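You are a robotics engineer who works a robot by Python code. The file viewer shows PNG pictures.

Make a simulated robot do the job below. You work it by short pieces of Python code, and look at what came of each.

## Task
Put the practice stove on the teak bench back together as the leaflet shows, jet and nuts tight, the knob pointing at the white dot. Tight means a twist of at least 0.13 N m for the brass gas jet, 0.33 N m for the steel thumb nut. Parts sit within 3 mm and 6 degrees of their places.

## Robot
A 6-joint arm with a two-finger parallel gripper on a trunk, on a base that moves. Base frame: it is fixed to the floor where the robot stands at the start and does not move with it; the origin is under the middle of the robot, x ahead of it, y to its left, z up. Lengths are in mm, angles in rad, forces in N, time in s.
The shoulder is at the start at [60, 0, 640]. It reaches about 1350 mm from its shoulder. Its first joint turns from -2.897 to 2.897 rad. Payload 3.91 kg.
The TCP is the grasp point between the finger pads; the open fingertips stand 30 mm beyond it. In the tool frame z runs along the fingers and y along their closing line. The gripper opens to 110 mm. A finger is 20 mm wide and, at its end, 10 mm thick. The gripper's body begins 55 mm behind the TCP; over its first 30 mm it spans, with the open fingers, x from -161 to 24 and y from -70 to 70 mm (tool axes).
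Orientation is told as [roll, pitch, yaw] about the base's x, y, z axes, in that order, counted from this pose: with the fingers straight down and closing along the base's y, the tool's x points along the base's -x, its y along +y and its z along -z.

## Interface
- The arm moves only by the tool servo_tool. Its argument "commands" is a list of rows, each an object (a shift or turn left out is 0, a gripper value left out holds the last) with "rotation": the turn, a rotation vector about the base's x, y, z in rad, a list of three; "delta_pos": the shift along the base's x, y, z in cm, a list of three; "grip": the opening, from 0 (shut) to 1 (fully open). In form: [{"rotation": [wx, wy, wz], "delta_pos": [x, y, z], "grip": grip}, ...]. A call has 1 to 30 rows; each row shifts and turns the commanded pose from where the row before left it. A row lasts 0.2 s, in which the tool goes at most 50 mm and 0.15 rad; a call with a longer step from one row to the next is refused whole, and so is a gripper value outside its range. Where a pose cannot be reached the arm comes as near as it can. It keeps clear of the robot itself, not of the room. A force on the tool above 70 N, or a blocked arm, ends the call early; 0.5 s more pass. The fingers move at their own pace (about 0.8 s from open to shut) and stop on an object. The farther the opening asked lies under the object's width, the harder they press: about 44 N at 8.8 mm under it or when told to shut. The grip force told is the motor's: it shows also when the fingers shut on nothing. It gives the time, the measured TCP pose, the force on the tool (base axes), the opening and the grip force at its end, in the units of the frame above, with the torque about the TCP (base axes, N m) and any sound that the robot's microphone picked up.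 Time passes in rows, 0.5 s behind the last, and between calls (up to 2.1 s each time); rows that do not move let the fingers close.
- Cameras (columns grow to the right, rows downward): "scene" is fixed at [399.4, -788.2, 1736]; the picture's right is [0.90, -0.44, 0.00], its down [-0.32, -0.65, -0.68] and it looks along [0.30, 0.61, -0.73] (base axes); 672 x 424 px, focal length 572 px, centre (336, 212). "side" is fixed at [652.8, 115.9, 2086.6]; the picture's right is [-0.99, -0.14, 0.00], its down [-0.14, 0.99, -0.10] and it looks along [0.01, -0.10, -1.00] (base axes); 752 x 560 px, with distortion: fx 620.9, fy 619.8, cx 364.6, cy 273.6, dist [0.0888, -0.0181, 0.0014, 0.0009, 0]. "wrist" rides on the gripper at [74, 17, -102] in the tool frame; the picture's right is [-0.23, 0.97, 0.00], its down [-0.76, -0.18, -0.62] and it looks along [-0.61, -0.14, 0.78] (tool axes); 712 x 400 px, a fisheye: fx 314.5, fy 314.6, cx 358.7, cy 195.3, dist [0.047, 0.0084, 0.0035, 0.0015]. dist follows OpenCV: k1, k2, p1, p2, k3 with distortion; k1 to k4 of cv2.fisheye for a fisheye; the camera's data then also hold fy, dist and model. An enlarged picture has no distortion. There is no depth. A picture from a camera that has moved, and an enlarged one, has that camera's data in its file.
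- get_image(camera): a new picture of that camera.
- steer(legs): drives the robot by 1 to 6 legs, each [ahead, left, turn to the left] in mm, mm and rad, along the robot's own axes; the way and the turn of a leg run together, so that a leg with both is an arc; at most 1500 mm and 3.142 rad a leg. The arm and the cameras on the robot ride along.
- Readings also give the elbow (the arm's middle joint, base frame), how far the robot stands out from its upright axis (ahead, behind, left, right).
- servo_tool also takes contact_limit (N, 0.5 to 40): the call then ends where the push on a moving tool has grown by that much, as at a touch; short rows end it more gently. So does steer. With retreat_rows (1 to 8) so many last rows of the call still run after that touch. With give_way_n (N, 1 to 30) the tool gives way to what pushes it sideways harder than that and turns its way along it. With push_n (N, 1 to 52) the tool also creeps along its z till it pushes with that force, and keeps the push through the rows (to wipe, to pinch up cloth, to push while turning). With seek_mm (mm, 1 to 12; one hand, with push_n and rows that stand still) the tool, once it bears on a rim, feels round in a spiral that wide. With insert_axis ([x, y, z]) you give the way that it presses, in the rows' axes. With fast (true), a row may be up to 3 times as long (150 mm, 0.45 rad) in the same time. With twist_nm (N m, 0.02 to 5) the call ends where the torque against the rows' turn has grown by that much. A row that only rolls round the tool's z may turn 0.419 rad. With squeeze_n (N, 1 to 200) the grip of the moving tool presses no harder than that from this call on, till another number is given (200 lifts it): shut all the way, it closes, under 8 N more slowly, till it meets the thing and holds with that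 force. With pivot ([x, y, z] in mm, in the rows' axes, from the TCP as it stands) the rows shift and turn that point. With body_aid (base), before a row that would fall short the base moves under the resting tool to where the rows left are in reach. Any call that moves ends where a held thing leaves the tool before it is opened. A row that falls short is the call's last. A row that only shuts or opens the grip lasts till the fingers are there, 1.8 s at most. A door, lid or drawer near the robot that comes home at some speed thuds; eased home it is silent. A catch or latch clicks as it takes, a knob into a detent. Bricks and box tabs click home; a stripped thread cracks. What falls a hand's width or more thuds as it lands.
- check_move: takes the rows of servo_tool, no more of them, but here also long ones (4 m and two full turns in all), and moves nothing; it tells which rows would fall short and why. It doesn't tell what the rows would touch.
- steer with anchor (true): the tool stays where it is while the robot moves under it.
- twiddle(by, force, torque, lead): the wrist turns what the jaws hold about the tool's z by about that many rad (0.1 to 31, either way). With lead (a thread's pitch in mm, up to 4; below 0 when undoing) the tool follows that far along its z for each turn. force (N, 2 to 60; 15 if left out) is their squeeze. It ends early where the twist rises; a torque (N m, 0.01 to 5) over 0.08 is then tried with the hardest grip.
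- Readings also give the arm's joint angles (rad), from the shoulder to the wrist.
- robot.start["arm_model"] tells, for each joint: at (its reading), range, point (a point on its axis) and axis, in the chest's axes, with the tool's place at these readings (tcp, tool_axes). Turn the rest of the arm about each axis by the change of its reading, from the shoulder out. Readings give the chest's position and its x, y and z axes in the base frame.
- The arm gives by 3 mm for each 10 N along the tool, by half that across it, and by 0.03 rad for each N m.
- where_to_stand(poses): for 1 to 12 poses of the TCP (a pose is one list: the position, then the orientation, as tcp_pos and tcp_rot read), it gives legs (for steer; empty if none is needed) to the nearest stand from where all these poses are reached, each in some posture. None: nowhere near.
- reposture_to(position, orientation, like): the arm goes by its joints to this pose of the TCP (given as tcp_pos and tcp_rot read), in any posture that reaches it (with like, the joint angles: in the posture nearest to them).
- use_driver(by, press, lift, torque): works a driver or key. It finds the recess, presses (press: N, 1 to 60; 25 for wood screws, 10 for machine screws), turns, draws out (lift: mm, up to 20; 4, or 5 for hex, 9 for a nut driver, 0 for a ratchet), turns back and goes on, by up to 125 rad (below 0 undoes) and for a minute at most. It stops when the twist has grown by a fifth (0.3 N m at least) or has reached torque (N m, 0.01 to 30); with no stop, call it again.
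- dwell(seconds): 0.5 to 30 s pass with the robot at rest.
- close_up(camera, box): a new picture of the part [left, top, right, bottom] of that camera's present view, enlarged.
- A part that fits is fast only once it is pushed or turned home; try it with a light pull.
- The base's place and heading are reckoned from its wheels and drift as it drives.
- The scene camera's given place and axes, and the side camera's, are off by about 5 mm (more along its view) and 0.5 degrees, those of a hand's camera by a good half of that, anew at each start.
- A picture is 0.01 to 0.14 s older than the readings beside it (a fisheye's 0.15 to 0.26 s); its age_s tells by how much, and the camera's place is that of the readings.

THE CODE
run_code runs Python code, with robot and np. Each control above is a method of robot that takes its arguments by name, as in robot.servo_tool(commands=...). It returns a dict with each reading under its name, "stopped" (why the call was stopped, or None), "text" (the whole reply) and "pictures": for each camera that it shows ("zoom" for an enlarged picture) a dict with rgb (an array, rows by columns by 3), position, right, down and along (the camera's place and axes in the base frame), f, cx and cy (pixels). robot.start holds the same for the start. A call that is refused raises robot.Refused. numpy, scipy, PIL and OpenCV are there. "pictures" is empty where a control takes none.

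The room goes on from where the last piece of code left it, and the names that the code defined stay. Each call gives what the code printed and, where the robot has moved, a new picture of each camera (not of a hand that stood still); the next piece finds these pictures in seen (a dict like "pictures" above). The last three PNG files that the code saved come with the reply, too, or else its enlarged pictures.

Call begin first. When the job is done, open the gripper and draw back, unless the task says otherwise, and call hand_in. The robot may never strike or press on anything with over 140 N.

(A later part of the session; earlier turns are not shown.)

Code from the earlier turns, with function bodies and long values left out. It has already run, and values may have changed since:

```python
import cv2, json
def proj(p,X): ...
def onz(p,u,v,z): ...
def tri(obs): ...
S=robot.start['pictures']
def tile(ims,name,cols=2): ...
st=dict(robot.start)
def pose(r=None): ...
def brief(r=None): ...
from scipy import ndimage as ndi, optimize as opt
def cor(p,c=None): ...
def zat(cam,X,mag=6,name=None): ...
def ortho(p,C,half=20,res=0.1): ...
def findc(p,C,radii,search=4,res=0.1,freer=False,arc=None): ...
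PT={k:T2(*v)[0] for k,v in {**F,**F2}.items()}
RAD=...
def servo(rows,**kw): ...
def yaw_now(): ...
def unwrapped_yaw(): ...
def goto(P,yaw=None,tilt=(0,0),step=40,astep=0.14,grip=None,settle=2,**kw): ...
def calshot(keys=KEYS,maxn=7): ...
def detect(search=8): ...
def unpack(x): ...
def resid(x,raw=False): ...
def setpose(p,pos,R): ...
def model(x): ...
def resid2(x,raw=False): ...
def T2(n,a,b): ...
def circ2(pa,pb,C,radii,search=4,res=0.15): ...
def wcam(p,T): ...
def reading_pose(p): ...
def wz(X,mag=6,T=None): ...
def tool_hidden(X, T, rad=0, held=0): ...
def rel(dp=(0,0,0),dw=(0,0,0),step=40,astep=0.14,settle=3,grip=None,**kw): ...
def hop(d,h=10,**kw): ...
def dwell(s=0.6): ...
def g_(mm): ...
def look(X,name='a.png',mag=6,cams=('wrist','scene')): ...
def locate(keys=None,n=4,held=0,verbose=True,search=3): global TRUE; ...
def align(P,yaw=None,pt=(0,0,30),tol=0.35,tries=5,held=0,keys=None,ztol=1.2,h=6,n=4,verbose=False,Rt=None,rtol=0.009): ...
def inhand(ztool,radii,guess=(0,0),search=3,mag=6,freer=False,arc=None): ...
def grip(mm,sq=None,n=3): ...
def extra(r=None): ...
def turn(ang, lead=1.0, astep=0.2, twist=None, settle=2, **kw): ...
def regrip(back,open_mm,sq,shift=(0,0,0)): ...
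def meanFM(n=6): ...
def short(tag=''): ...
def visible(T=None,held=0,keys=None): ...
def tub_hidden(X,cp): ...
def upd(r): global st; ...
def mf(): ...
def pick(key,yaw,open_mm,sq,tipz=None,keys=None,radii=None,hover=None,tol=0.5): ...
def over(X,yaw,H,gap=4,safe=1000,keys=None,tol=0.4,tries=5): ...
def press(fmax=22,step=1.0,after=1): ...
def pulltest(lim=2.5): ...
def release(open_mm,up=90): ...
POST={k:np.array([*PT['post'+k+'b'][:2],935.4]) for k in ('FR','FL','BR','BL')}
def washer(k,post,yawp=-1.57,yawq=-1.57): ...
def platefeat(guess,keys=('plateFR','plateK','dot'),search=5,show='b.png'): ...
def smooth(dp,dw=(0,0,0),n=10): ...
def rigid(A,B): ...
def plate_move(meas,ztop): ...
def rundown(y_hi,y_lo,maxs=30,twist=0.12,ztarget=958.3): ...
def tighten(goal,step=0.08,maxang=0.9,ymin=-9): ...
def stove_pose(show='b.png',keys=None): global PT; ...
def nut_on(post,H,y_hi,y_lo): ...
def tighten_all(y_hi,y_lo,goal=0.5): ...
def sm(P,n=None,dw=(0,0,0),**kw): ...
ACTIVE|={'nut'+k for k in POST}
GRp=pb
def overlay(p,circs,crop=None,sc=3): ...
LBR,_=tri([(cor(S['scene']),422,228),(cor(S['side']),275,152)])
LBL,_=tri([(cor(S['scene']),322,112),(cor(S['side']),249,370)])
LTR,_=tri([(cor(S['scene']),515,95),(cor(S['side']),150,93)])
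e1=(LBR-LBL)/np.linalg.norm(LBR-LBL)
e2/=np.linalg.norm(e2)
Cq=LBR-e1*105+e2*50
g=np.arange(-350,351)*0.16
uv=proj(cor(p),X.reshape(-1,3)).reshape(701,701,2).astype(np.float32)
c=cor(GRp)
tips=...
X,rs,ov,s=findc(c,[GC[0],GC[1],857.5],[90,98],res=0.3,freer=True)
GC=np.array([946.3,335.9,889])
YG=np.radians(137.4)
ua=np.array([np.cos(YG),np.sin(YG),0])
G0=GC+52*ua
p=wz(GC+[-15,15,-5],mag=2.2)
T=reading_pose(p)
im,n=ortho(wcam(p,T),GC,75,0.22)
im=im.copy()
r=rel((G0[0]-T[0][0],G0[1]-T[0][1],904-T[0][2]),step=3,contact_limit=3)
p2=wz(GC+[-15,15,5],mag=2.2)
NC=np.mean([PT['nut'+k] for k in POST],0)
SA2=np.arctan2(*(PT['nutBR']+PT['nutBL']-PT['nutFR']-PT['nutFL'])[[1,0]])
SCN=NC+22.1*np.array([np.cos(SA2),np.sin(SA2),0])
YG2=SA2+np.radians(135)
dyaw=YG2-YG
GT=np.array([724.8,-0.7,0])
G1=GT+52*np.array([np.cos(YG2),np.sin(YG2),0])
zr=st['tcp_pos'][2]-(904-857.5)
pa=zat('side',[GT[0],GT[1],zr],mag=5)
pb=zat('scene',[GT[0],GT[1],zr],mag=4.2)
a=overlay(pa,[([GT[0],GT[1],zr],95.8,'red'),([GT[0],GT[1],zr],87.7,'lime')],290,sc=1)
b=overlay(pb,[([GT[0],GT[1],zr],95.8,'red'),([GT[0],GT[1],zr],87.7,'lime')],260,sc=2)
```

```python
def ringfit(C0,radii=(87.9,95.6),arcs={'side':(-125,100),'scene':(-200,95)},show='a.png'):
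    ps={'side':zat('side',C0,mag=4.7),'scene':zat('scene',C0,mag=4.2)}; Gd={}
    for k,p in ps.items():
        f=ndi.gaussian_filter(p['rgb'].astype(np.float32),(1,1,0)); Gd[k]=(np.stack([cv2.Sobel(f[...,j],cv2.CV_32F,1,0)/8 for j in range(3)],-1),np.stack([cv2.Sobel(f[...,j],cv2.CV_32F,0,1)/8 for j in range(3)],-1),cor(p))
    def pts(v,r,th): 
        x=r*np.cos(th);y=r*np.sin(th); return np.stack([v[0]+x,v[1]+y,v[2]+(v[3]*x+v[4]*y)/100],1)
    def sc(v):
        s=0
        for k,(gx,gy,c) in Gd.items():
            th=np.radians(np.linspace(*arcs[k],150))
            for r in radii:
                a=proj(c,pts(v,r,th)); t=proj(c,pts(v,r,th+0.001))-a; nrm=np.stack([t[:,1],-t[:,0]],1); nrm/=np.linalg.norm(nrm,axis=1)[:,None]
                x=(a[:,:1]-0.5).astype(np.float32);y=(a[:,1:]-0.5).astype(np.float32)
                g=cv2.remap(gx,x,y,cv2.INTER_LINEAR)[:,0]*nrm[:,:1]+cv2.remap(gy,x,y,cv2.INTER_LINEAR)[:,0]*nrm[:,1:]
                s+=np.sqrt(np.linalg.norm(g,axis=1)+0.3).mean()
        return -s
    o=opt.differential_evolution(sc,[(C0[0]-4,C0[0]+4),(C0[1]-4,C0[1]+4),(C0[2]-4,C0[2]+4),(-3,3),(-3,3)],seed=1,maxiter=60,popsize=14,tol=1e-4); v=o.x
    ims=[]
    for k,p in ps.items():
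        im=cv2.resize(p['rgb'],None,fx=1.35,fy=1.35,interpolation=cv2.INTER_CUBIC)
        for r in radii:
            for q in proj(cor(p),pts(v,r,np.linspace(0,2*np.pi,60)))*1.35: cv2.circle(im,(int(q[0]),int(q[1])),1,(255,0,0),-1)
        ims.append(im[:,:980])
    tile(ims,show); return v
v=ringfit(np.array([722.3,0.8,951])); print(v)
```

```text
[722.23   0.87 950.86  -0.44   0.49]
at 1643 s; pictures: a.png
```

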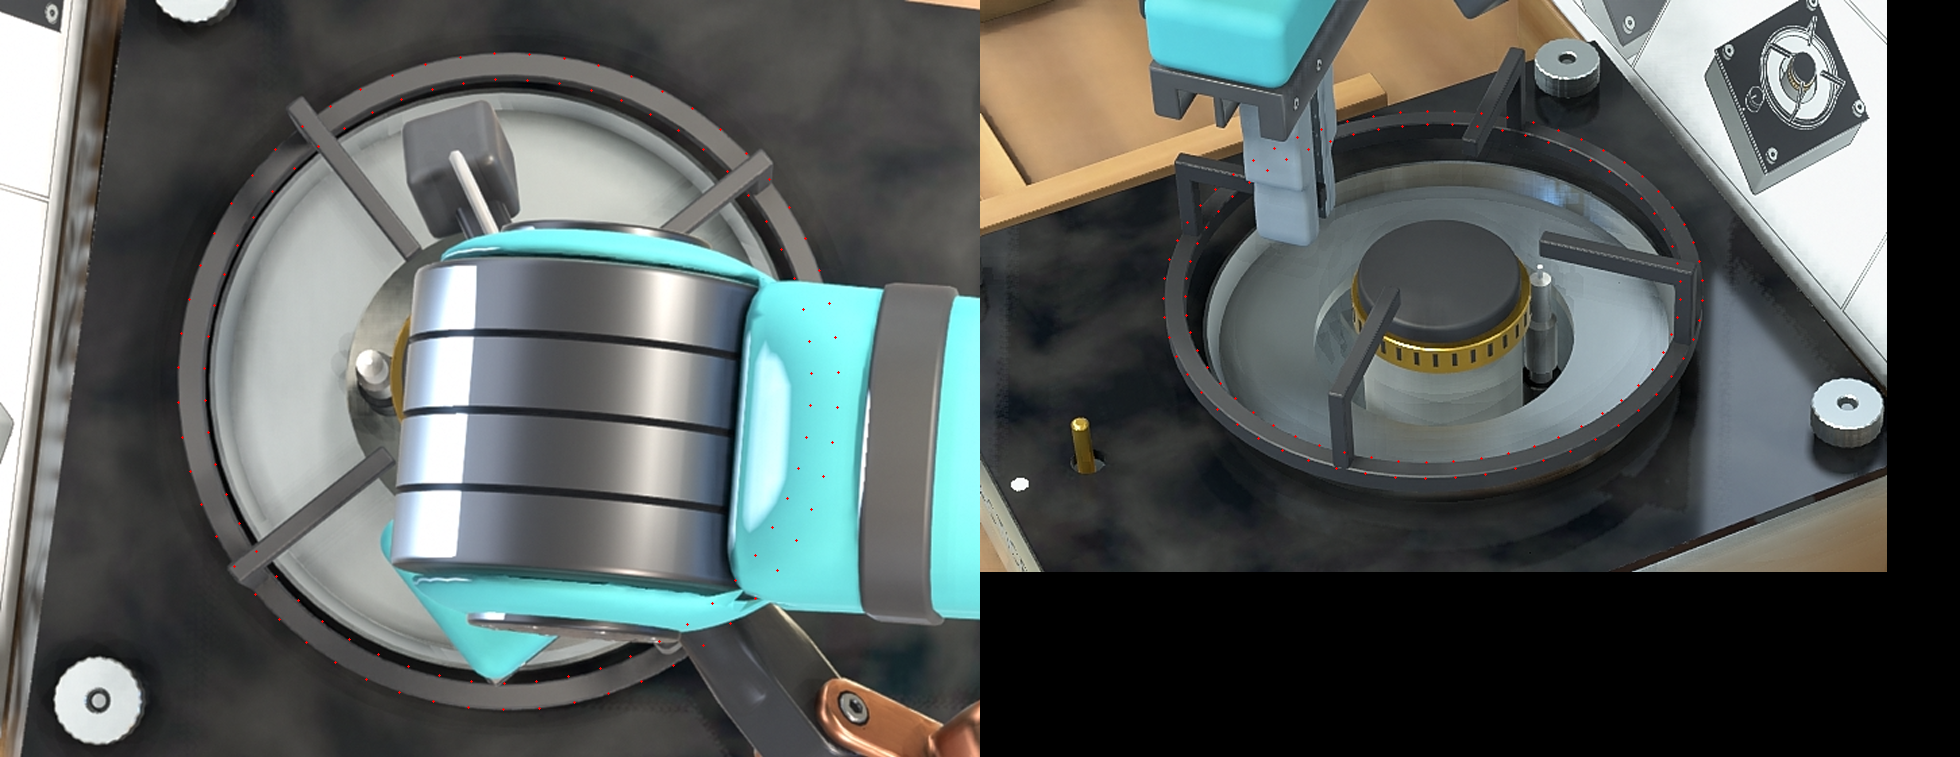

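```python
print(pose(), st.get('opening'), st.get('time'))
```

```text
(array([685.7,  36.3, 998.8]), array([[ 0.72, -0.69, -0.  ],
       [-0.69, -0.72, -0.  ],
       [ 0.  ,  0.  , -1.  ]])) None None
at 1643 s; pictures: none, as the robot has not moved
```

```python
rel((2.55,-1.55,0),step=1.2); brief()
v=ringfit(np.array([724.8,-0.7,950.8])); print(v)
```

```text
t 1644.2 p [689.1  34.4 997.8] rot [0.003, 0.0, 2.381] F [-1.2, -0.1, -4.1] M [0.15, 0.13, -0.01] w 5.1 gf 43.9 stop None
[725.16  -1.4  950.26  -0.52   0.58]
at 1644 s; pictures: scene, wrist, side, a.png
```

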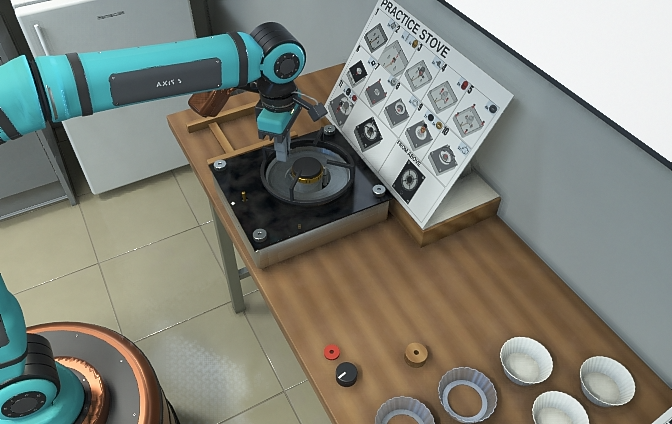

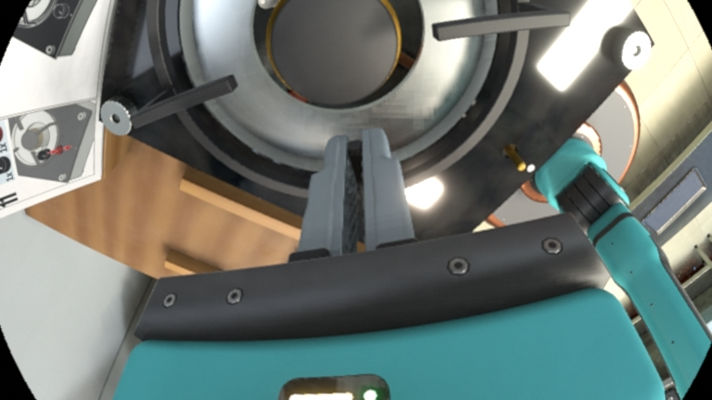

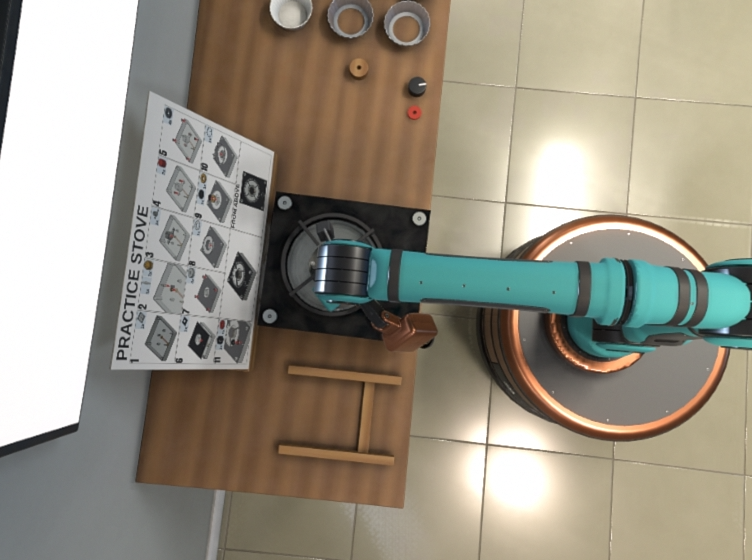

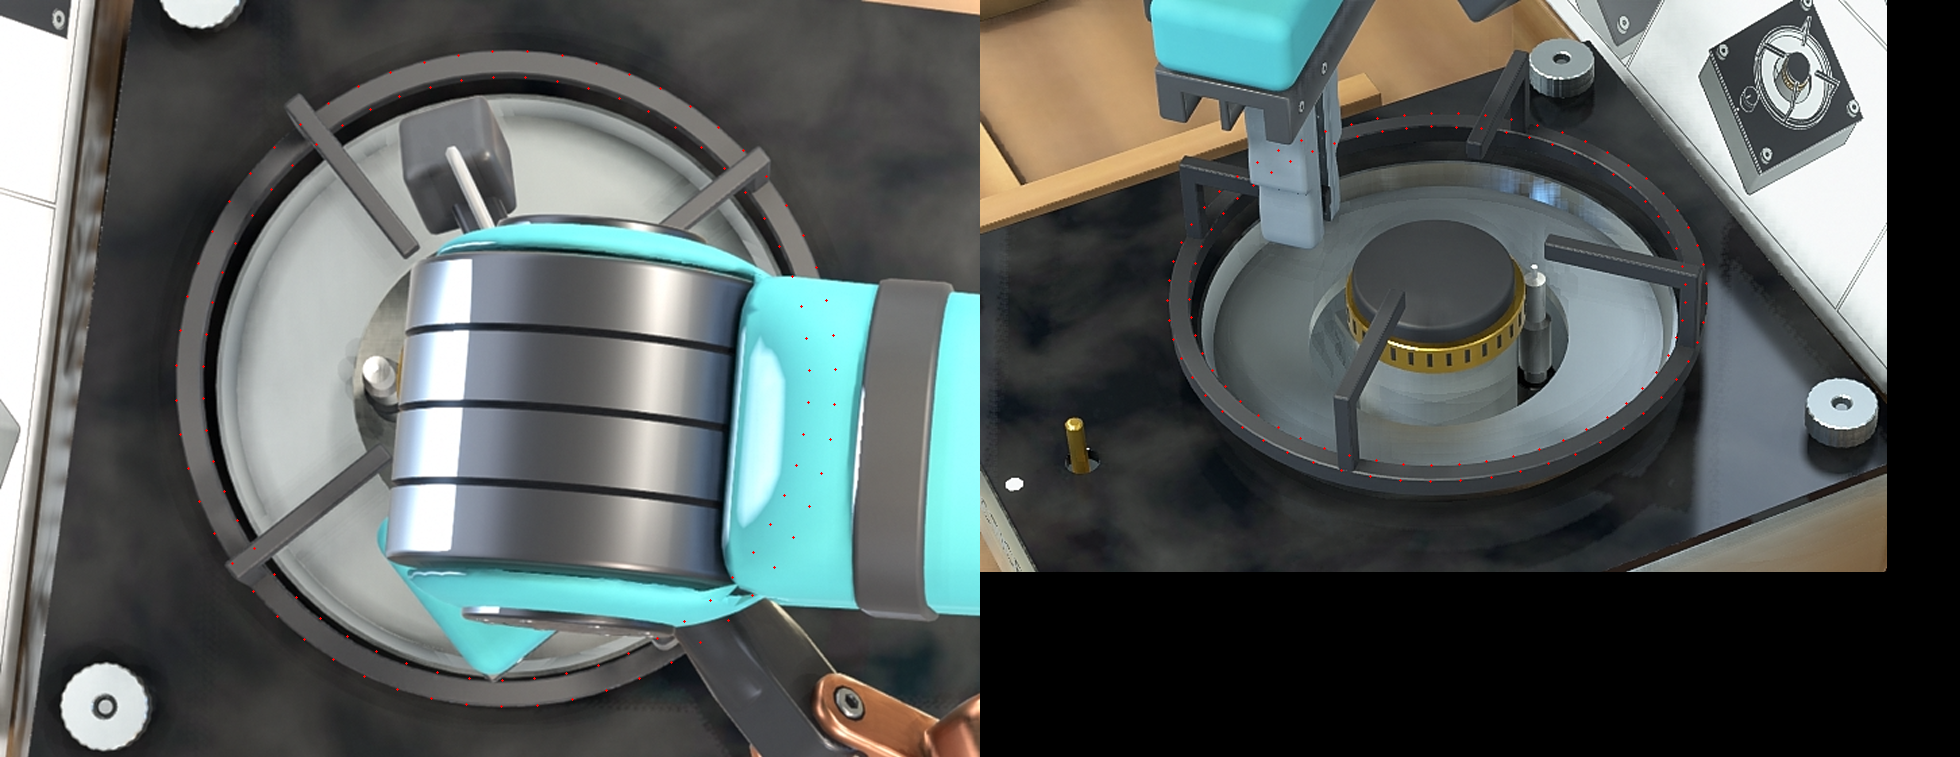

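```python
rel((-0.3,0.5,-4),step=2,contact_limit=3); brief(); print(mf())
v=ringfit(np.array([724.8,-0.7,946.5])); print(v)
```

```text
t 1645.6 p [687.9  35.7 993.7] rot [0.003, 0.0, 2.381] F [-0.5, 0.8, -2.5] M [0.11, 0.16, -0.02] w 5.1 gf 44.2 stop None
[ 0.29  0.07 -3.67]
[725.18  -0.07 946.32  -0.53   0.53]
at 1646 s; pictures: scene, wrist, side, a.png
```

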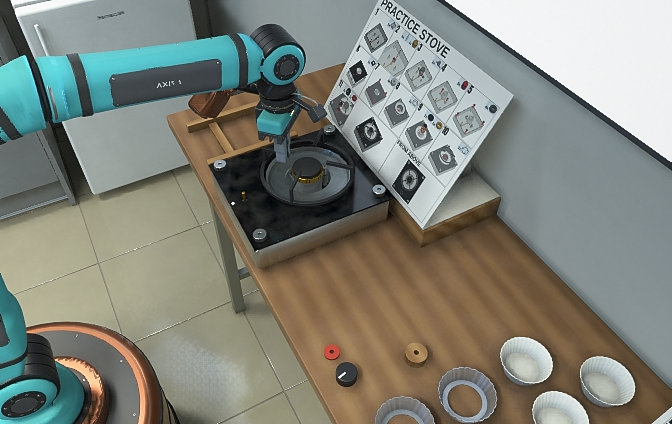

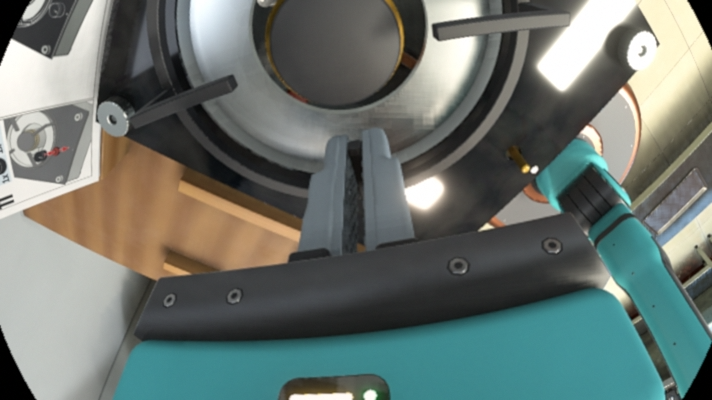

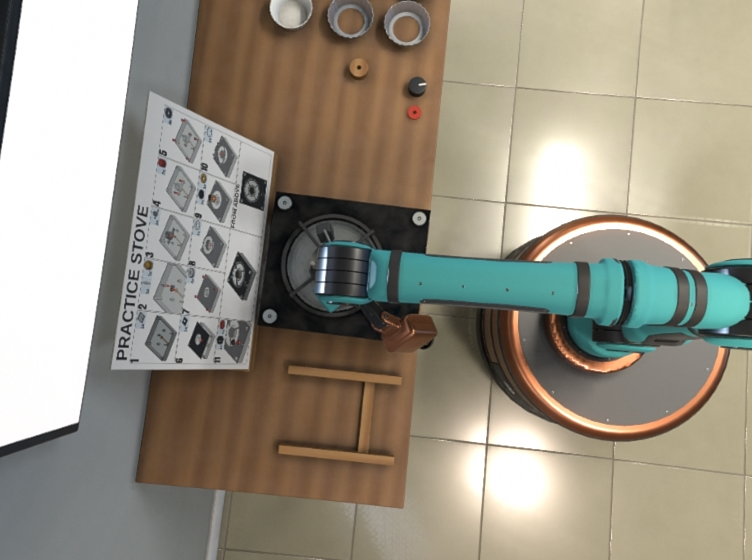

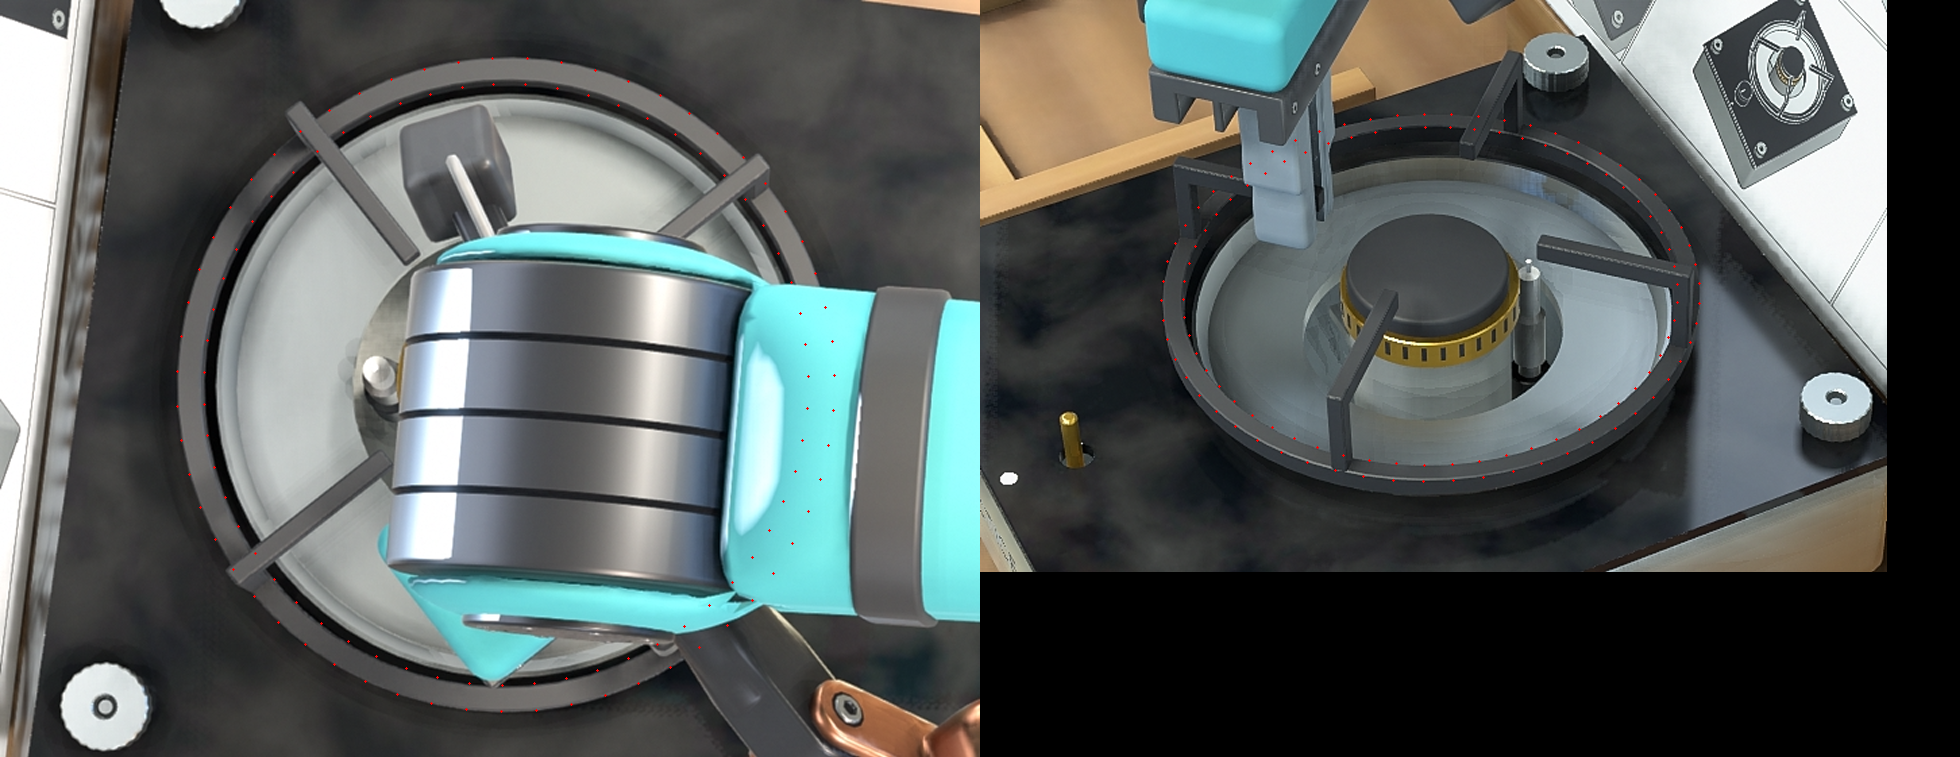

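```python
r=rel((-0.15,-0.25,-4),step=1.0,contact_limit=2.5); brief(); print(mf())
if not r['stopped'] and mf()[2]<-2:
    r=rel((0,0,-5),step=1.0,contact_limit=2.5); brief(); print(mf())
v=ringfit(np.array([724.8,-0.7,st['tcp_pos'][2]-47.5])); print(v)
```

```text
t 1647.4 p [688.2  33.8 990.4] rot [0.003, 0.0, 2.381] F [-0.2, -0.7, -3.8] M [0.13, 0.12, 0.03] w 5.1 gf 44.0 stop None
[-0.51 -0.23 -3.66]
t 1649.2 p [689.1  34.5 985.3] rot [0.005, 0.0, 2.381] F [0.5, -1.0, -3.8] M [0.1, 0.15, 0.0] w 5.1 gf 44.3 stop None
[-0.15  0.17 -3.6 ]
[725.07  -1.08 938.2    0.08   0.05]
at 1649 s; pictures: scene, wrist, side, a.png
```

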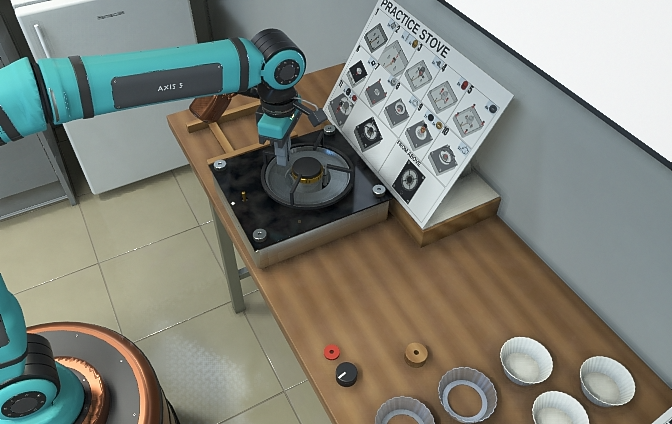

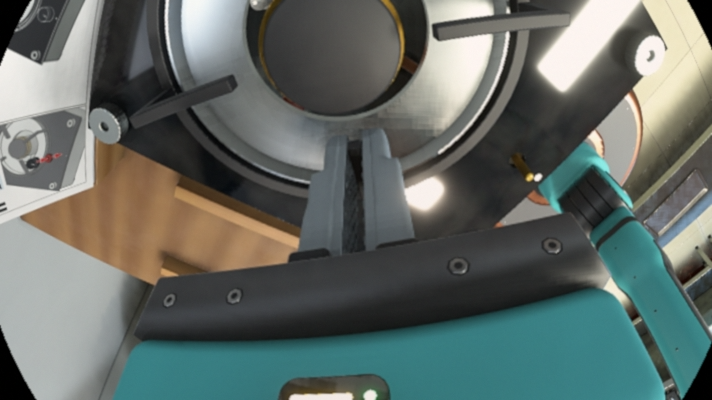

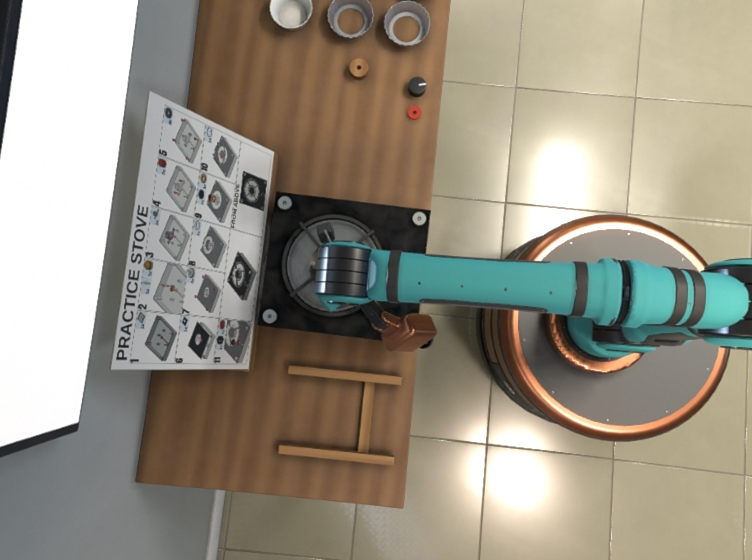

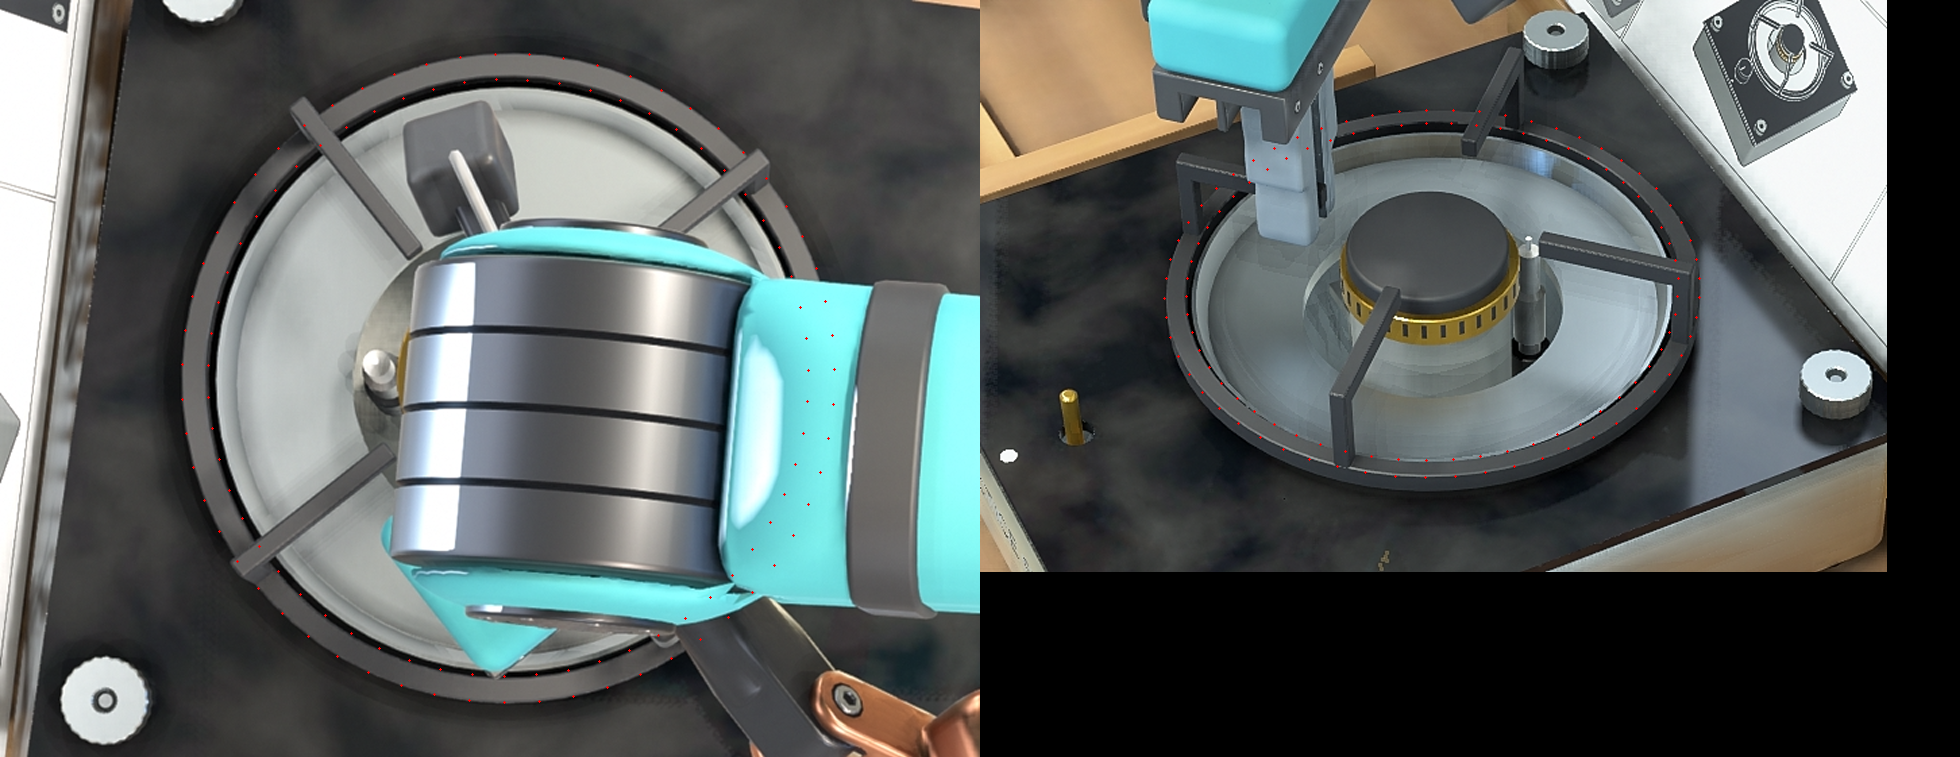

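```python
rel((0,0.1,-2.5),step=0.8); print(mf(),st['tcp_pos'])
for i in range(10):
    rel((0,0,-0.7),step=0.35); f=mf(); print(f,st['tcp_pos'],st['torque'] if 'torque' in st else '')
    if f[2]>-0.5: break
v=ringfit(np.array([724.8,-0.7,933.5])); print(v)
```

```text
[-0.21  0.46 -3.35] [689.0, 33.5, 984.8]
[ 0.31 -0.02 -3.57] [688.9, 35.6, 982.1] 
[ 0.15  0.15 -3.59] [688.9, 33.5, 983.4] 
[ 0.16 -0.04 -3.88] [688.3, 34.3, 981.1] 
[-0.37 -0.12 -3.52] [689.7, 33.9, 981.4] 
[-0.05  0.03 -3.19] [689.3, 33.7, 981.2] 
[-0.17  0.06 -0.52] [689.3, 34.3, 981.0] 
[-0.17 -0.37  2.45] [688.8, 36.0, 981.1] 
[725.47  -0.09 932.35  -0.41   0.48]
at 1659 s; pictures: scene, wrist, side, a.png
```

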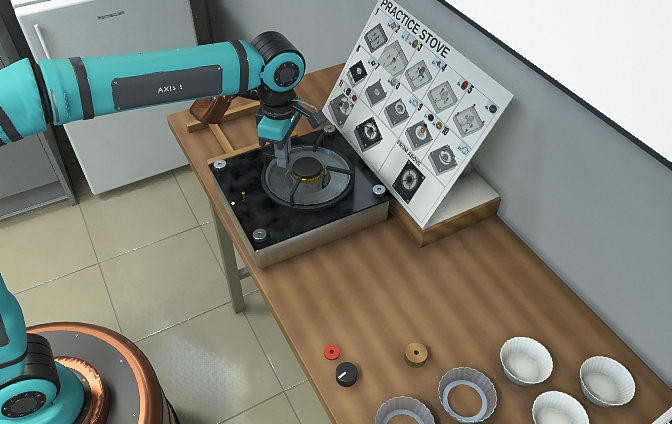

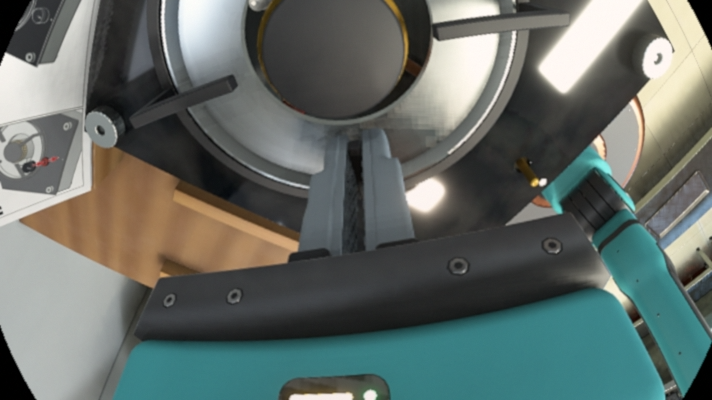

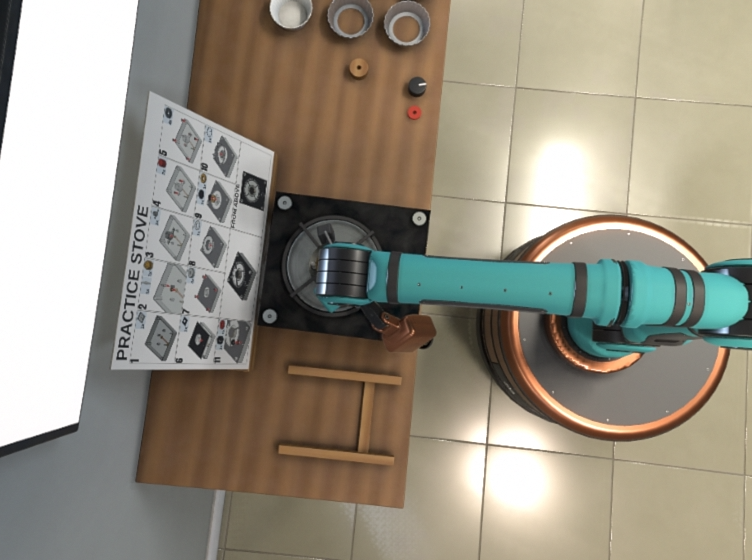

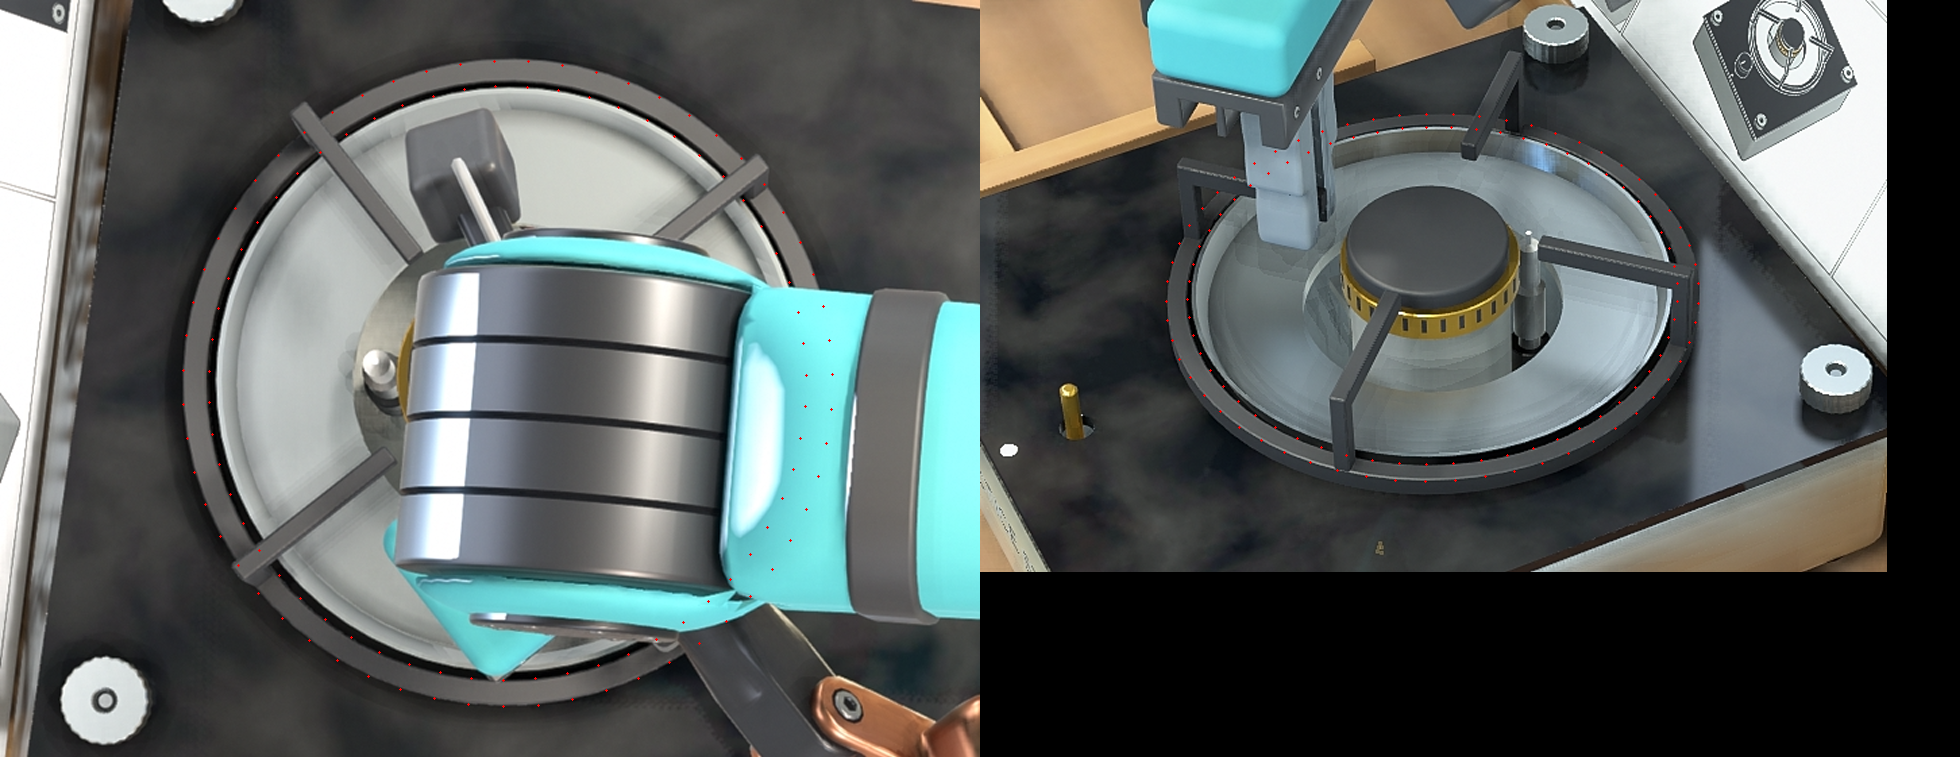

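```python
rel((0,0,0.4),step=0.4)
release(18,up=70); brief()
goto([612,-342.6,1060],-1.57,astep=0.148); brief()
v=ringfit(np.array([724.8,-0.7,933.0])); print(v)
```

```text
t 1663.7 p [ 687.6   35.4 1047.7] rot [0.005, 0.003, 2.379] F [-0.1, 0.5, 0.0] M [-0.03, 0.01, 0.03] w 17.3 gf 0.0 stop None
t 1670.5 p [ 612.5 -342.8 1062.2] rot [-0.008, 0.005, -1.564] F [0.2, 0.8, -0.2] M [-0.01, -0.04, 0.01] w 17.3 gf 0.0 stop None
[723.95  -0.27 929.01   2.93  -2.99]
at 1671 s; pictures: scene, wrist, side, a.png
```

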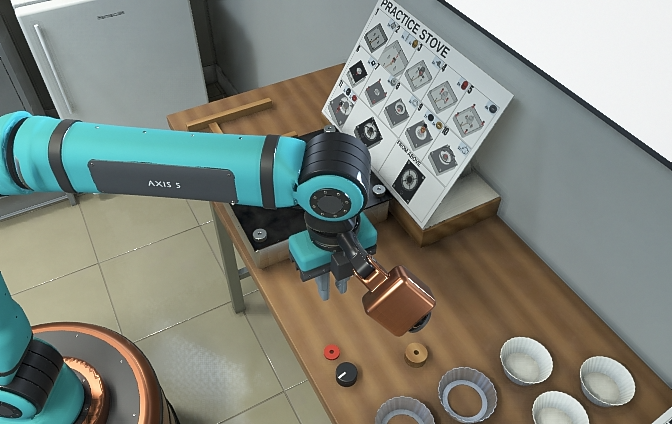

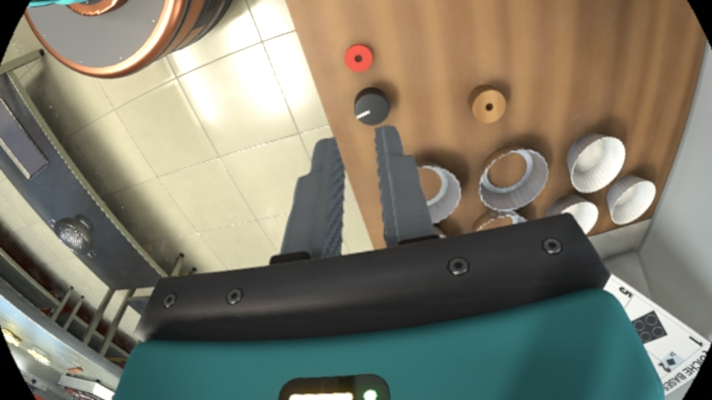

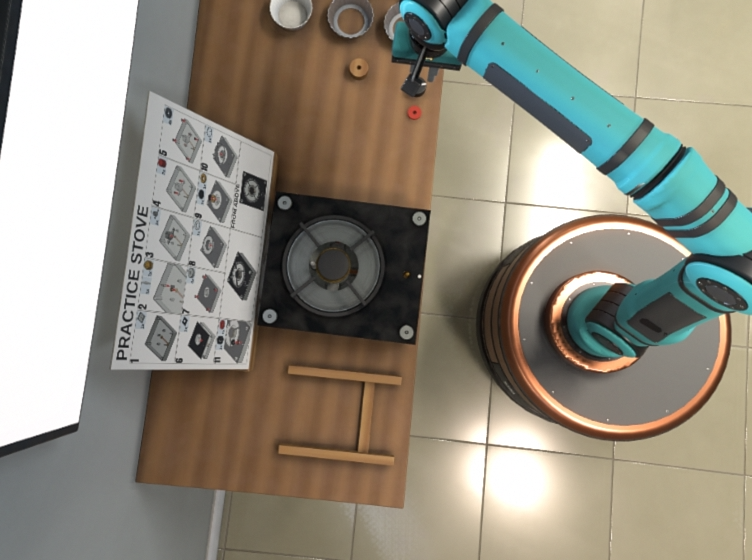

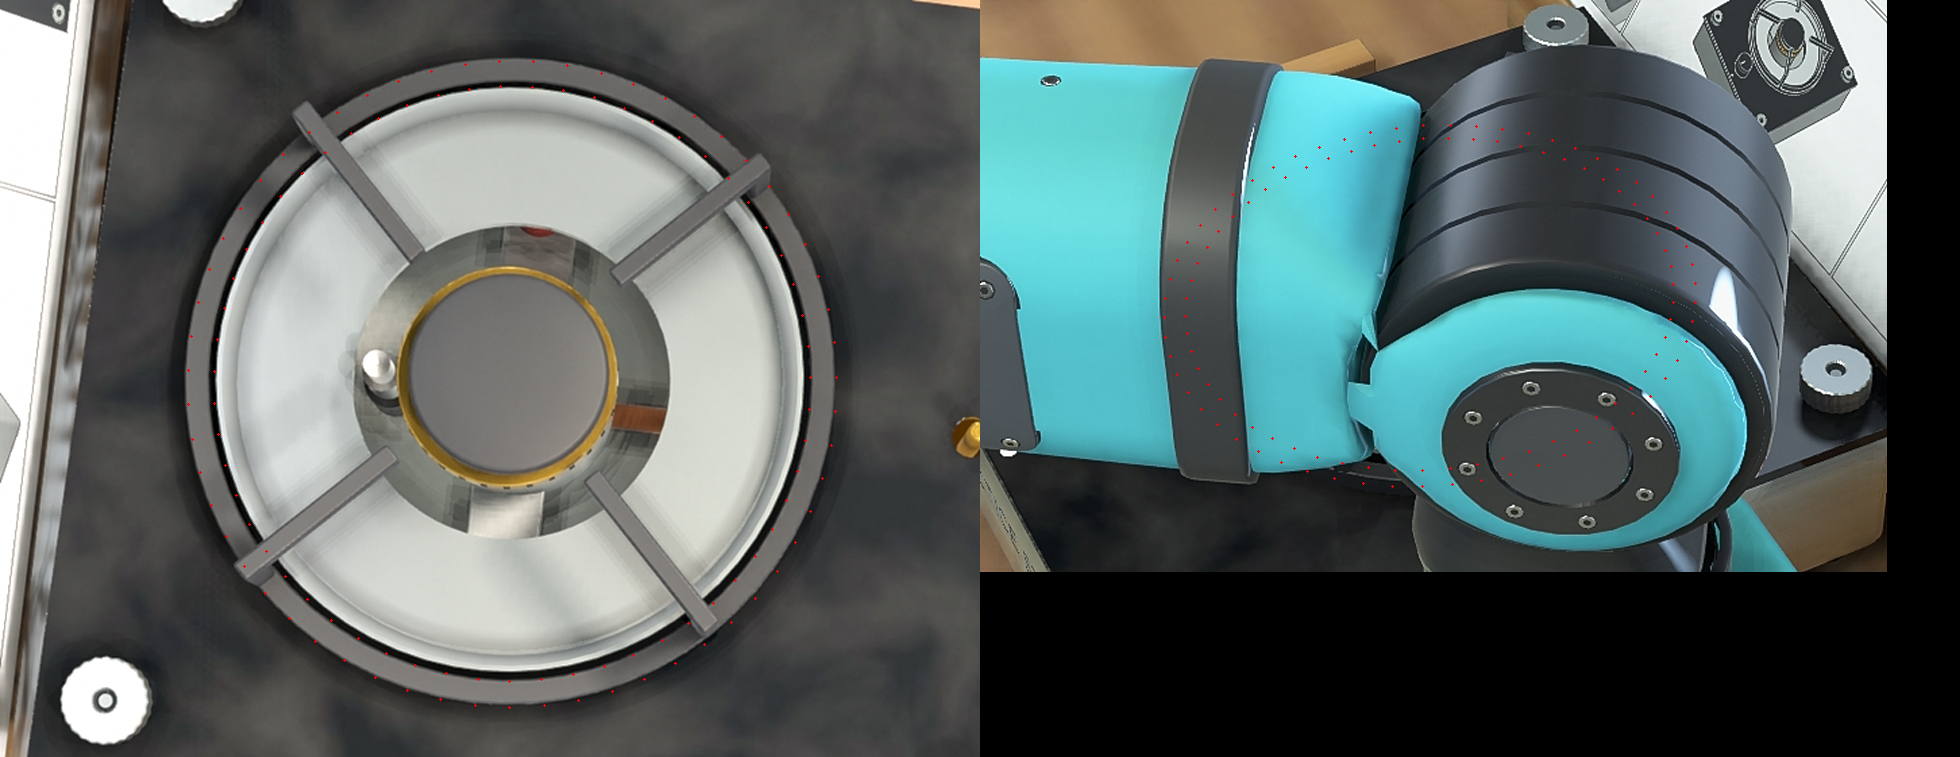

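```python
print({k:PT[k] for k in PT}); print(RAD); print(ACTIVE)
a=robot.close_up(camera='side',box=[200,318,262,370])['pictures']['zoom']['rgb']
b=robot.close_up(camera='side',box=[218,245,280,305])['pictures']['zoom']['rgb']
c=robot.close_up(camera='scene',box=[376,152,446,210])['pictures']['zoom']['rgb']
d=robot.close_up(camera='scene',box=[320,84,380,132])['pictures']['zoom']['rgb']
tile([np.rot90(a,-1).copy(),np.rot90(b,-1).copy(),c,d],'a.png',2)
```

```text
{'studR': array([726.63, -57.45, 893.74]), 'studL': array([723.44,  58.26, 893.89]), 'jetstud': array([725.12,   0.42, 882.68]), 'socket': array([764.08,   1.61, 888.01]), 'postFR': array([ 579.45, -111.15,  935.65]), 'spindle': array([587.18,  -4.07, 945.36]), 'postBL': array([827.12, 110.25, 935.41]), 'studRb': array([726.87, -57.57, 878.4 ]), 'studLb': array([723.55,  58.5 , 878.37]), 'jetb': array([725.52,   0.32, 874.82]), 'postFRb': array([ 579.27, -111.03,  914.78]), 'postBLb': array([827.08, 110.54, 914.41]), 'plateBR': array([804.85, 173.64, 875.5 ]), 'jet': array([ 596.9 , -175.7 ,  866.19]), 'w1': array([ 640.29, -173.3 ,  854.06]), 'w2': array([ 648.7 , -216.7 ,  854.04]), 'w3': array([ 649.96, -275.18,  853.95]), 'n1': array([ 720.53, -164.48,  861.02]), 'n2': array([ 693.56, -228.  ,  860.9 ]), 'n3': array([ 706.26, -283.07,  860.91]), 'c1': array([ 611.05, -237.42,  863.9 ]), 'c2': array([ 612.42, -285.68,  864.22]), 'w4': array([ 675.35, -350.72,  853.92]), 'n4': array([ 729.83, -362.35,  860.96]), 'rw': array([ 612.13, -342.59,  852.92]), 'knob': array([ 614.41, -392.84,  868.09]), 'wingR': array([ 837.02, -296.88,  853.27]), 'cuptop': array([ 834.52, -238.9 ,  906.82]), 'cap': array([ 763.64, -227.31,  861.81]), 'crown': array([ 805.8 , -354.05,  867.03]), 'postFL': array([573.46, 102.77, 935.48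]), 'postFLb': array([572.88, 102.99, 914.5 ]), 'postBR': array([ 833.15, -103.94,  935.38]), 'postBRb': array([ 833.24, -103.58,  914.55]), 'plateFR': array([550.76, 164.25, 875.84]), 'plateFL': array([542.94, 378.02, 876.28]), 'plateK': array([557.94, 271.3 , 875.95]), 'dot': array([562.96,  -4.57, 926.22]), 'plateBL': array([796.93, 387.84, 875.36]), 'plateCFR': array([530.83, 142.3 , 875.19]), 'g1': array([916.45, 363.43, 890.37]), 'g1o': array([877.85, 400.98, 889.12]), 'g2': array([919.97, 306.76, 887.85]), 'g3': array([974.23, 364.67, 888.64]), 'g3o': array([1012.63,  406.67,  887.91]), 'tubFR': array([ 564.17, -126.61,  915.42]), 'trayhole': array([ 964.24, -318.49,  854.15]), 'trayrim': array([ 965.78, -318.78,  862.14]), 'platehole': array([695.94, 276.8 , 875.46]), 'igtip': array([ 736.94, -413.77,  920.53]), 'igtop': array([ 736.6 , -414.3 ,  914.91]), 'igsh': array([ 736.71, -414.13,  895.43]), 'holder': array([ 736.69, -414.29,  867.17]), 'washFR': array([ 579.47, -110.18,  920.34]), 'washFL': array([573.46, 103.41, 920.47]), 'washBR': array([ 832.97, -103.74,  920.16]), 'washBL': array([827.27, 111.09, 920.26]), 'topFR': array([ 579.27, -111.03,  935.4 ]), 'topFL': array([572.88, 102.99, 935.4 ]), 'topBR': array([ 833.24, -103.58,  935.4 ]), 'topBL': array([827.08, 110.54, 935.4 ]), 'cupS': array([724.23,   0.28, 935.6 ]), 'nutFR': array([ 578.12, -110.81,  937.  ]), 'nutFL': array([573.28, 103.27, 937.  ]), 'nutBR': array([ 832.42, -105.04,  937.  ]), 'nutBL': array([827.51, 109.1 , 937.  ]), 'crownS': array([724.71,   0.07, 947.6 ])}
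{'w1': [10.7, 3.73], 'w2': [10.7, 3.73], 'w3': [10.7, 3.73], 'w4': [10.7, 3.73], 'n1': [12.25, 3.5], 'n2': [12.25, 3.5], 'n3': [12.25, 3.5], 'n4': [12.25, 3.5], 'rw': [13.75, 3.72], 'c1': [7.8], 'c2': [7.8], 'socket': [7.94, 4.3], 'wingR': [3.9], 'crown': [31.7, 15.05], 'cap': [28.4], 'cuptop': [28.8, 20.0], 'knob': [17], 'studRb': [8.82], 'studLb': [8.82], 'jetb': [8.5], 'postFRb': [8.82], 'postBLb': [8.82], 'postFLb': [8.82], 'postBRb': [8.82], 'holder': [18.6], 'washFR': [10.7], 'washFL': [10.7], 'washBR': [10.7], 'washBL': [10.7], 'platehole': [51.5], 'plateBL': [4.1], 'plateFL': [4.1], 'plateFR': [4.1], 'plateBR': [4.1], 'plateK': [5.75], 'dot': [2.97], 'topFR': [2.0], 'topFL': [2.0], 'topBR': [2.0], 'topBL': [2.0], 'cupS': [28.8, 20], 'nutFR': [12.25, 3.6], 'trayhole': [46.9], 'trayrim': [85.3], 'nutFL': [12.25, 3.6], 'nutBR': [12.25, 3.6], 'nutBL': [12.25, 3.6]}
{'nutBL', 'nutFL', 'dot', 'cupS', 'nutBR', 'rw', 'nutFR'}
at 1671 s; pictures: a.png
```

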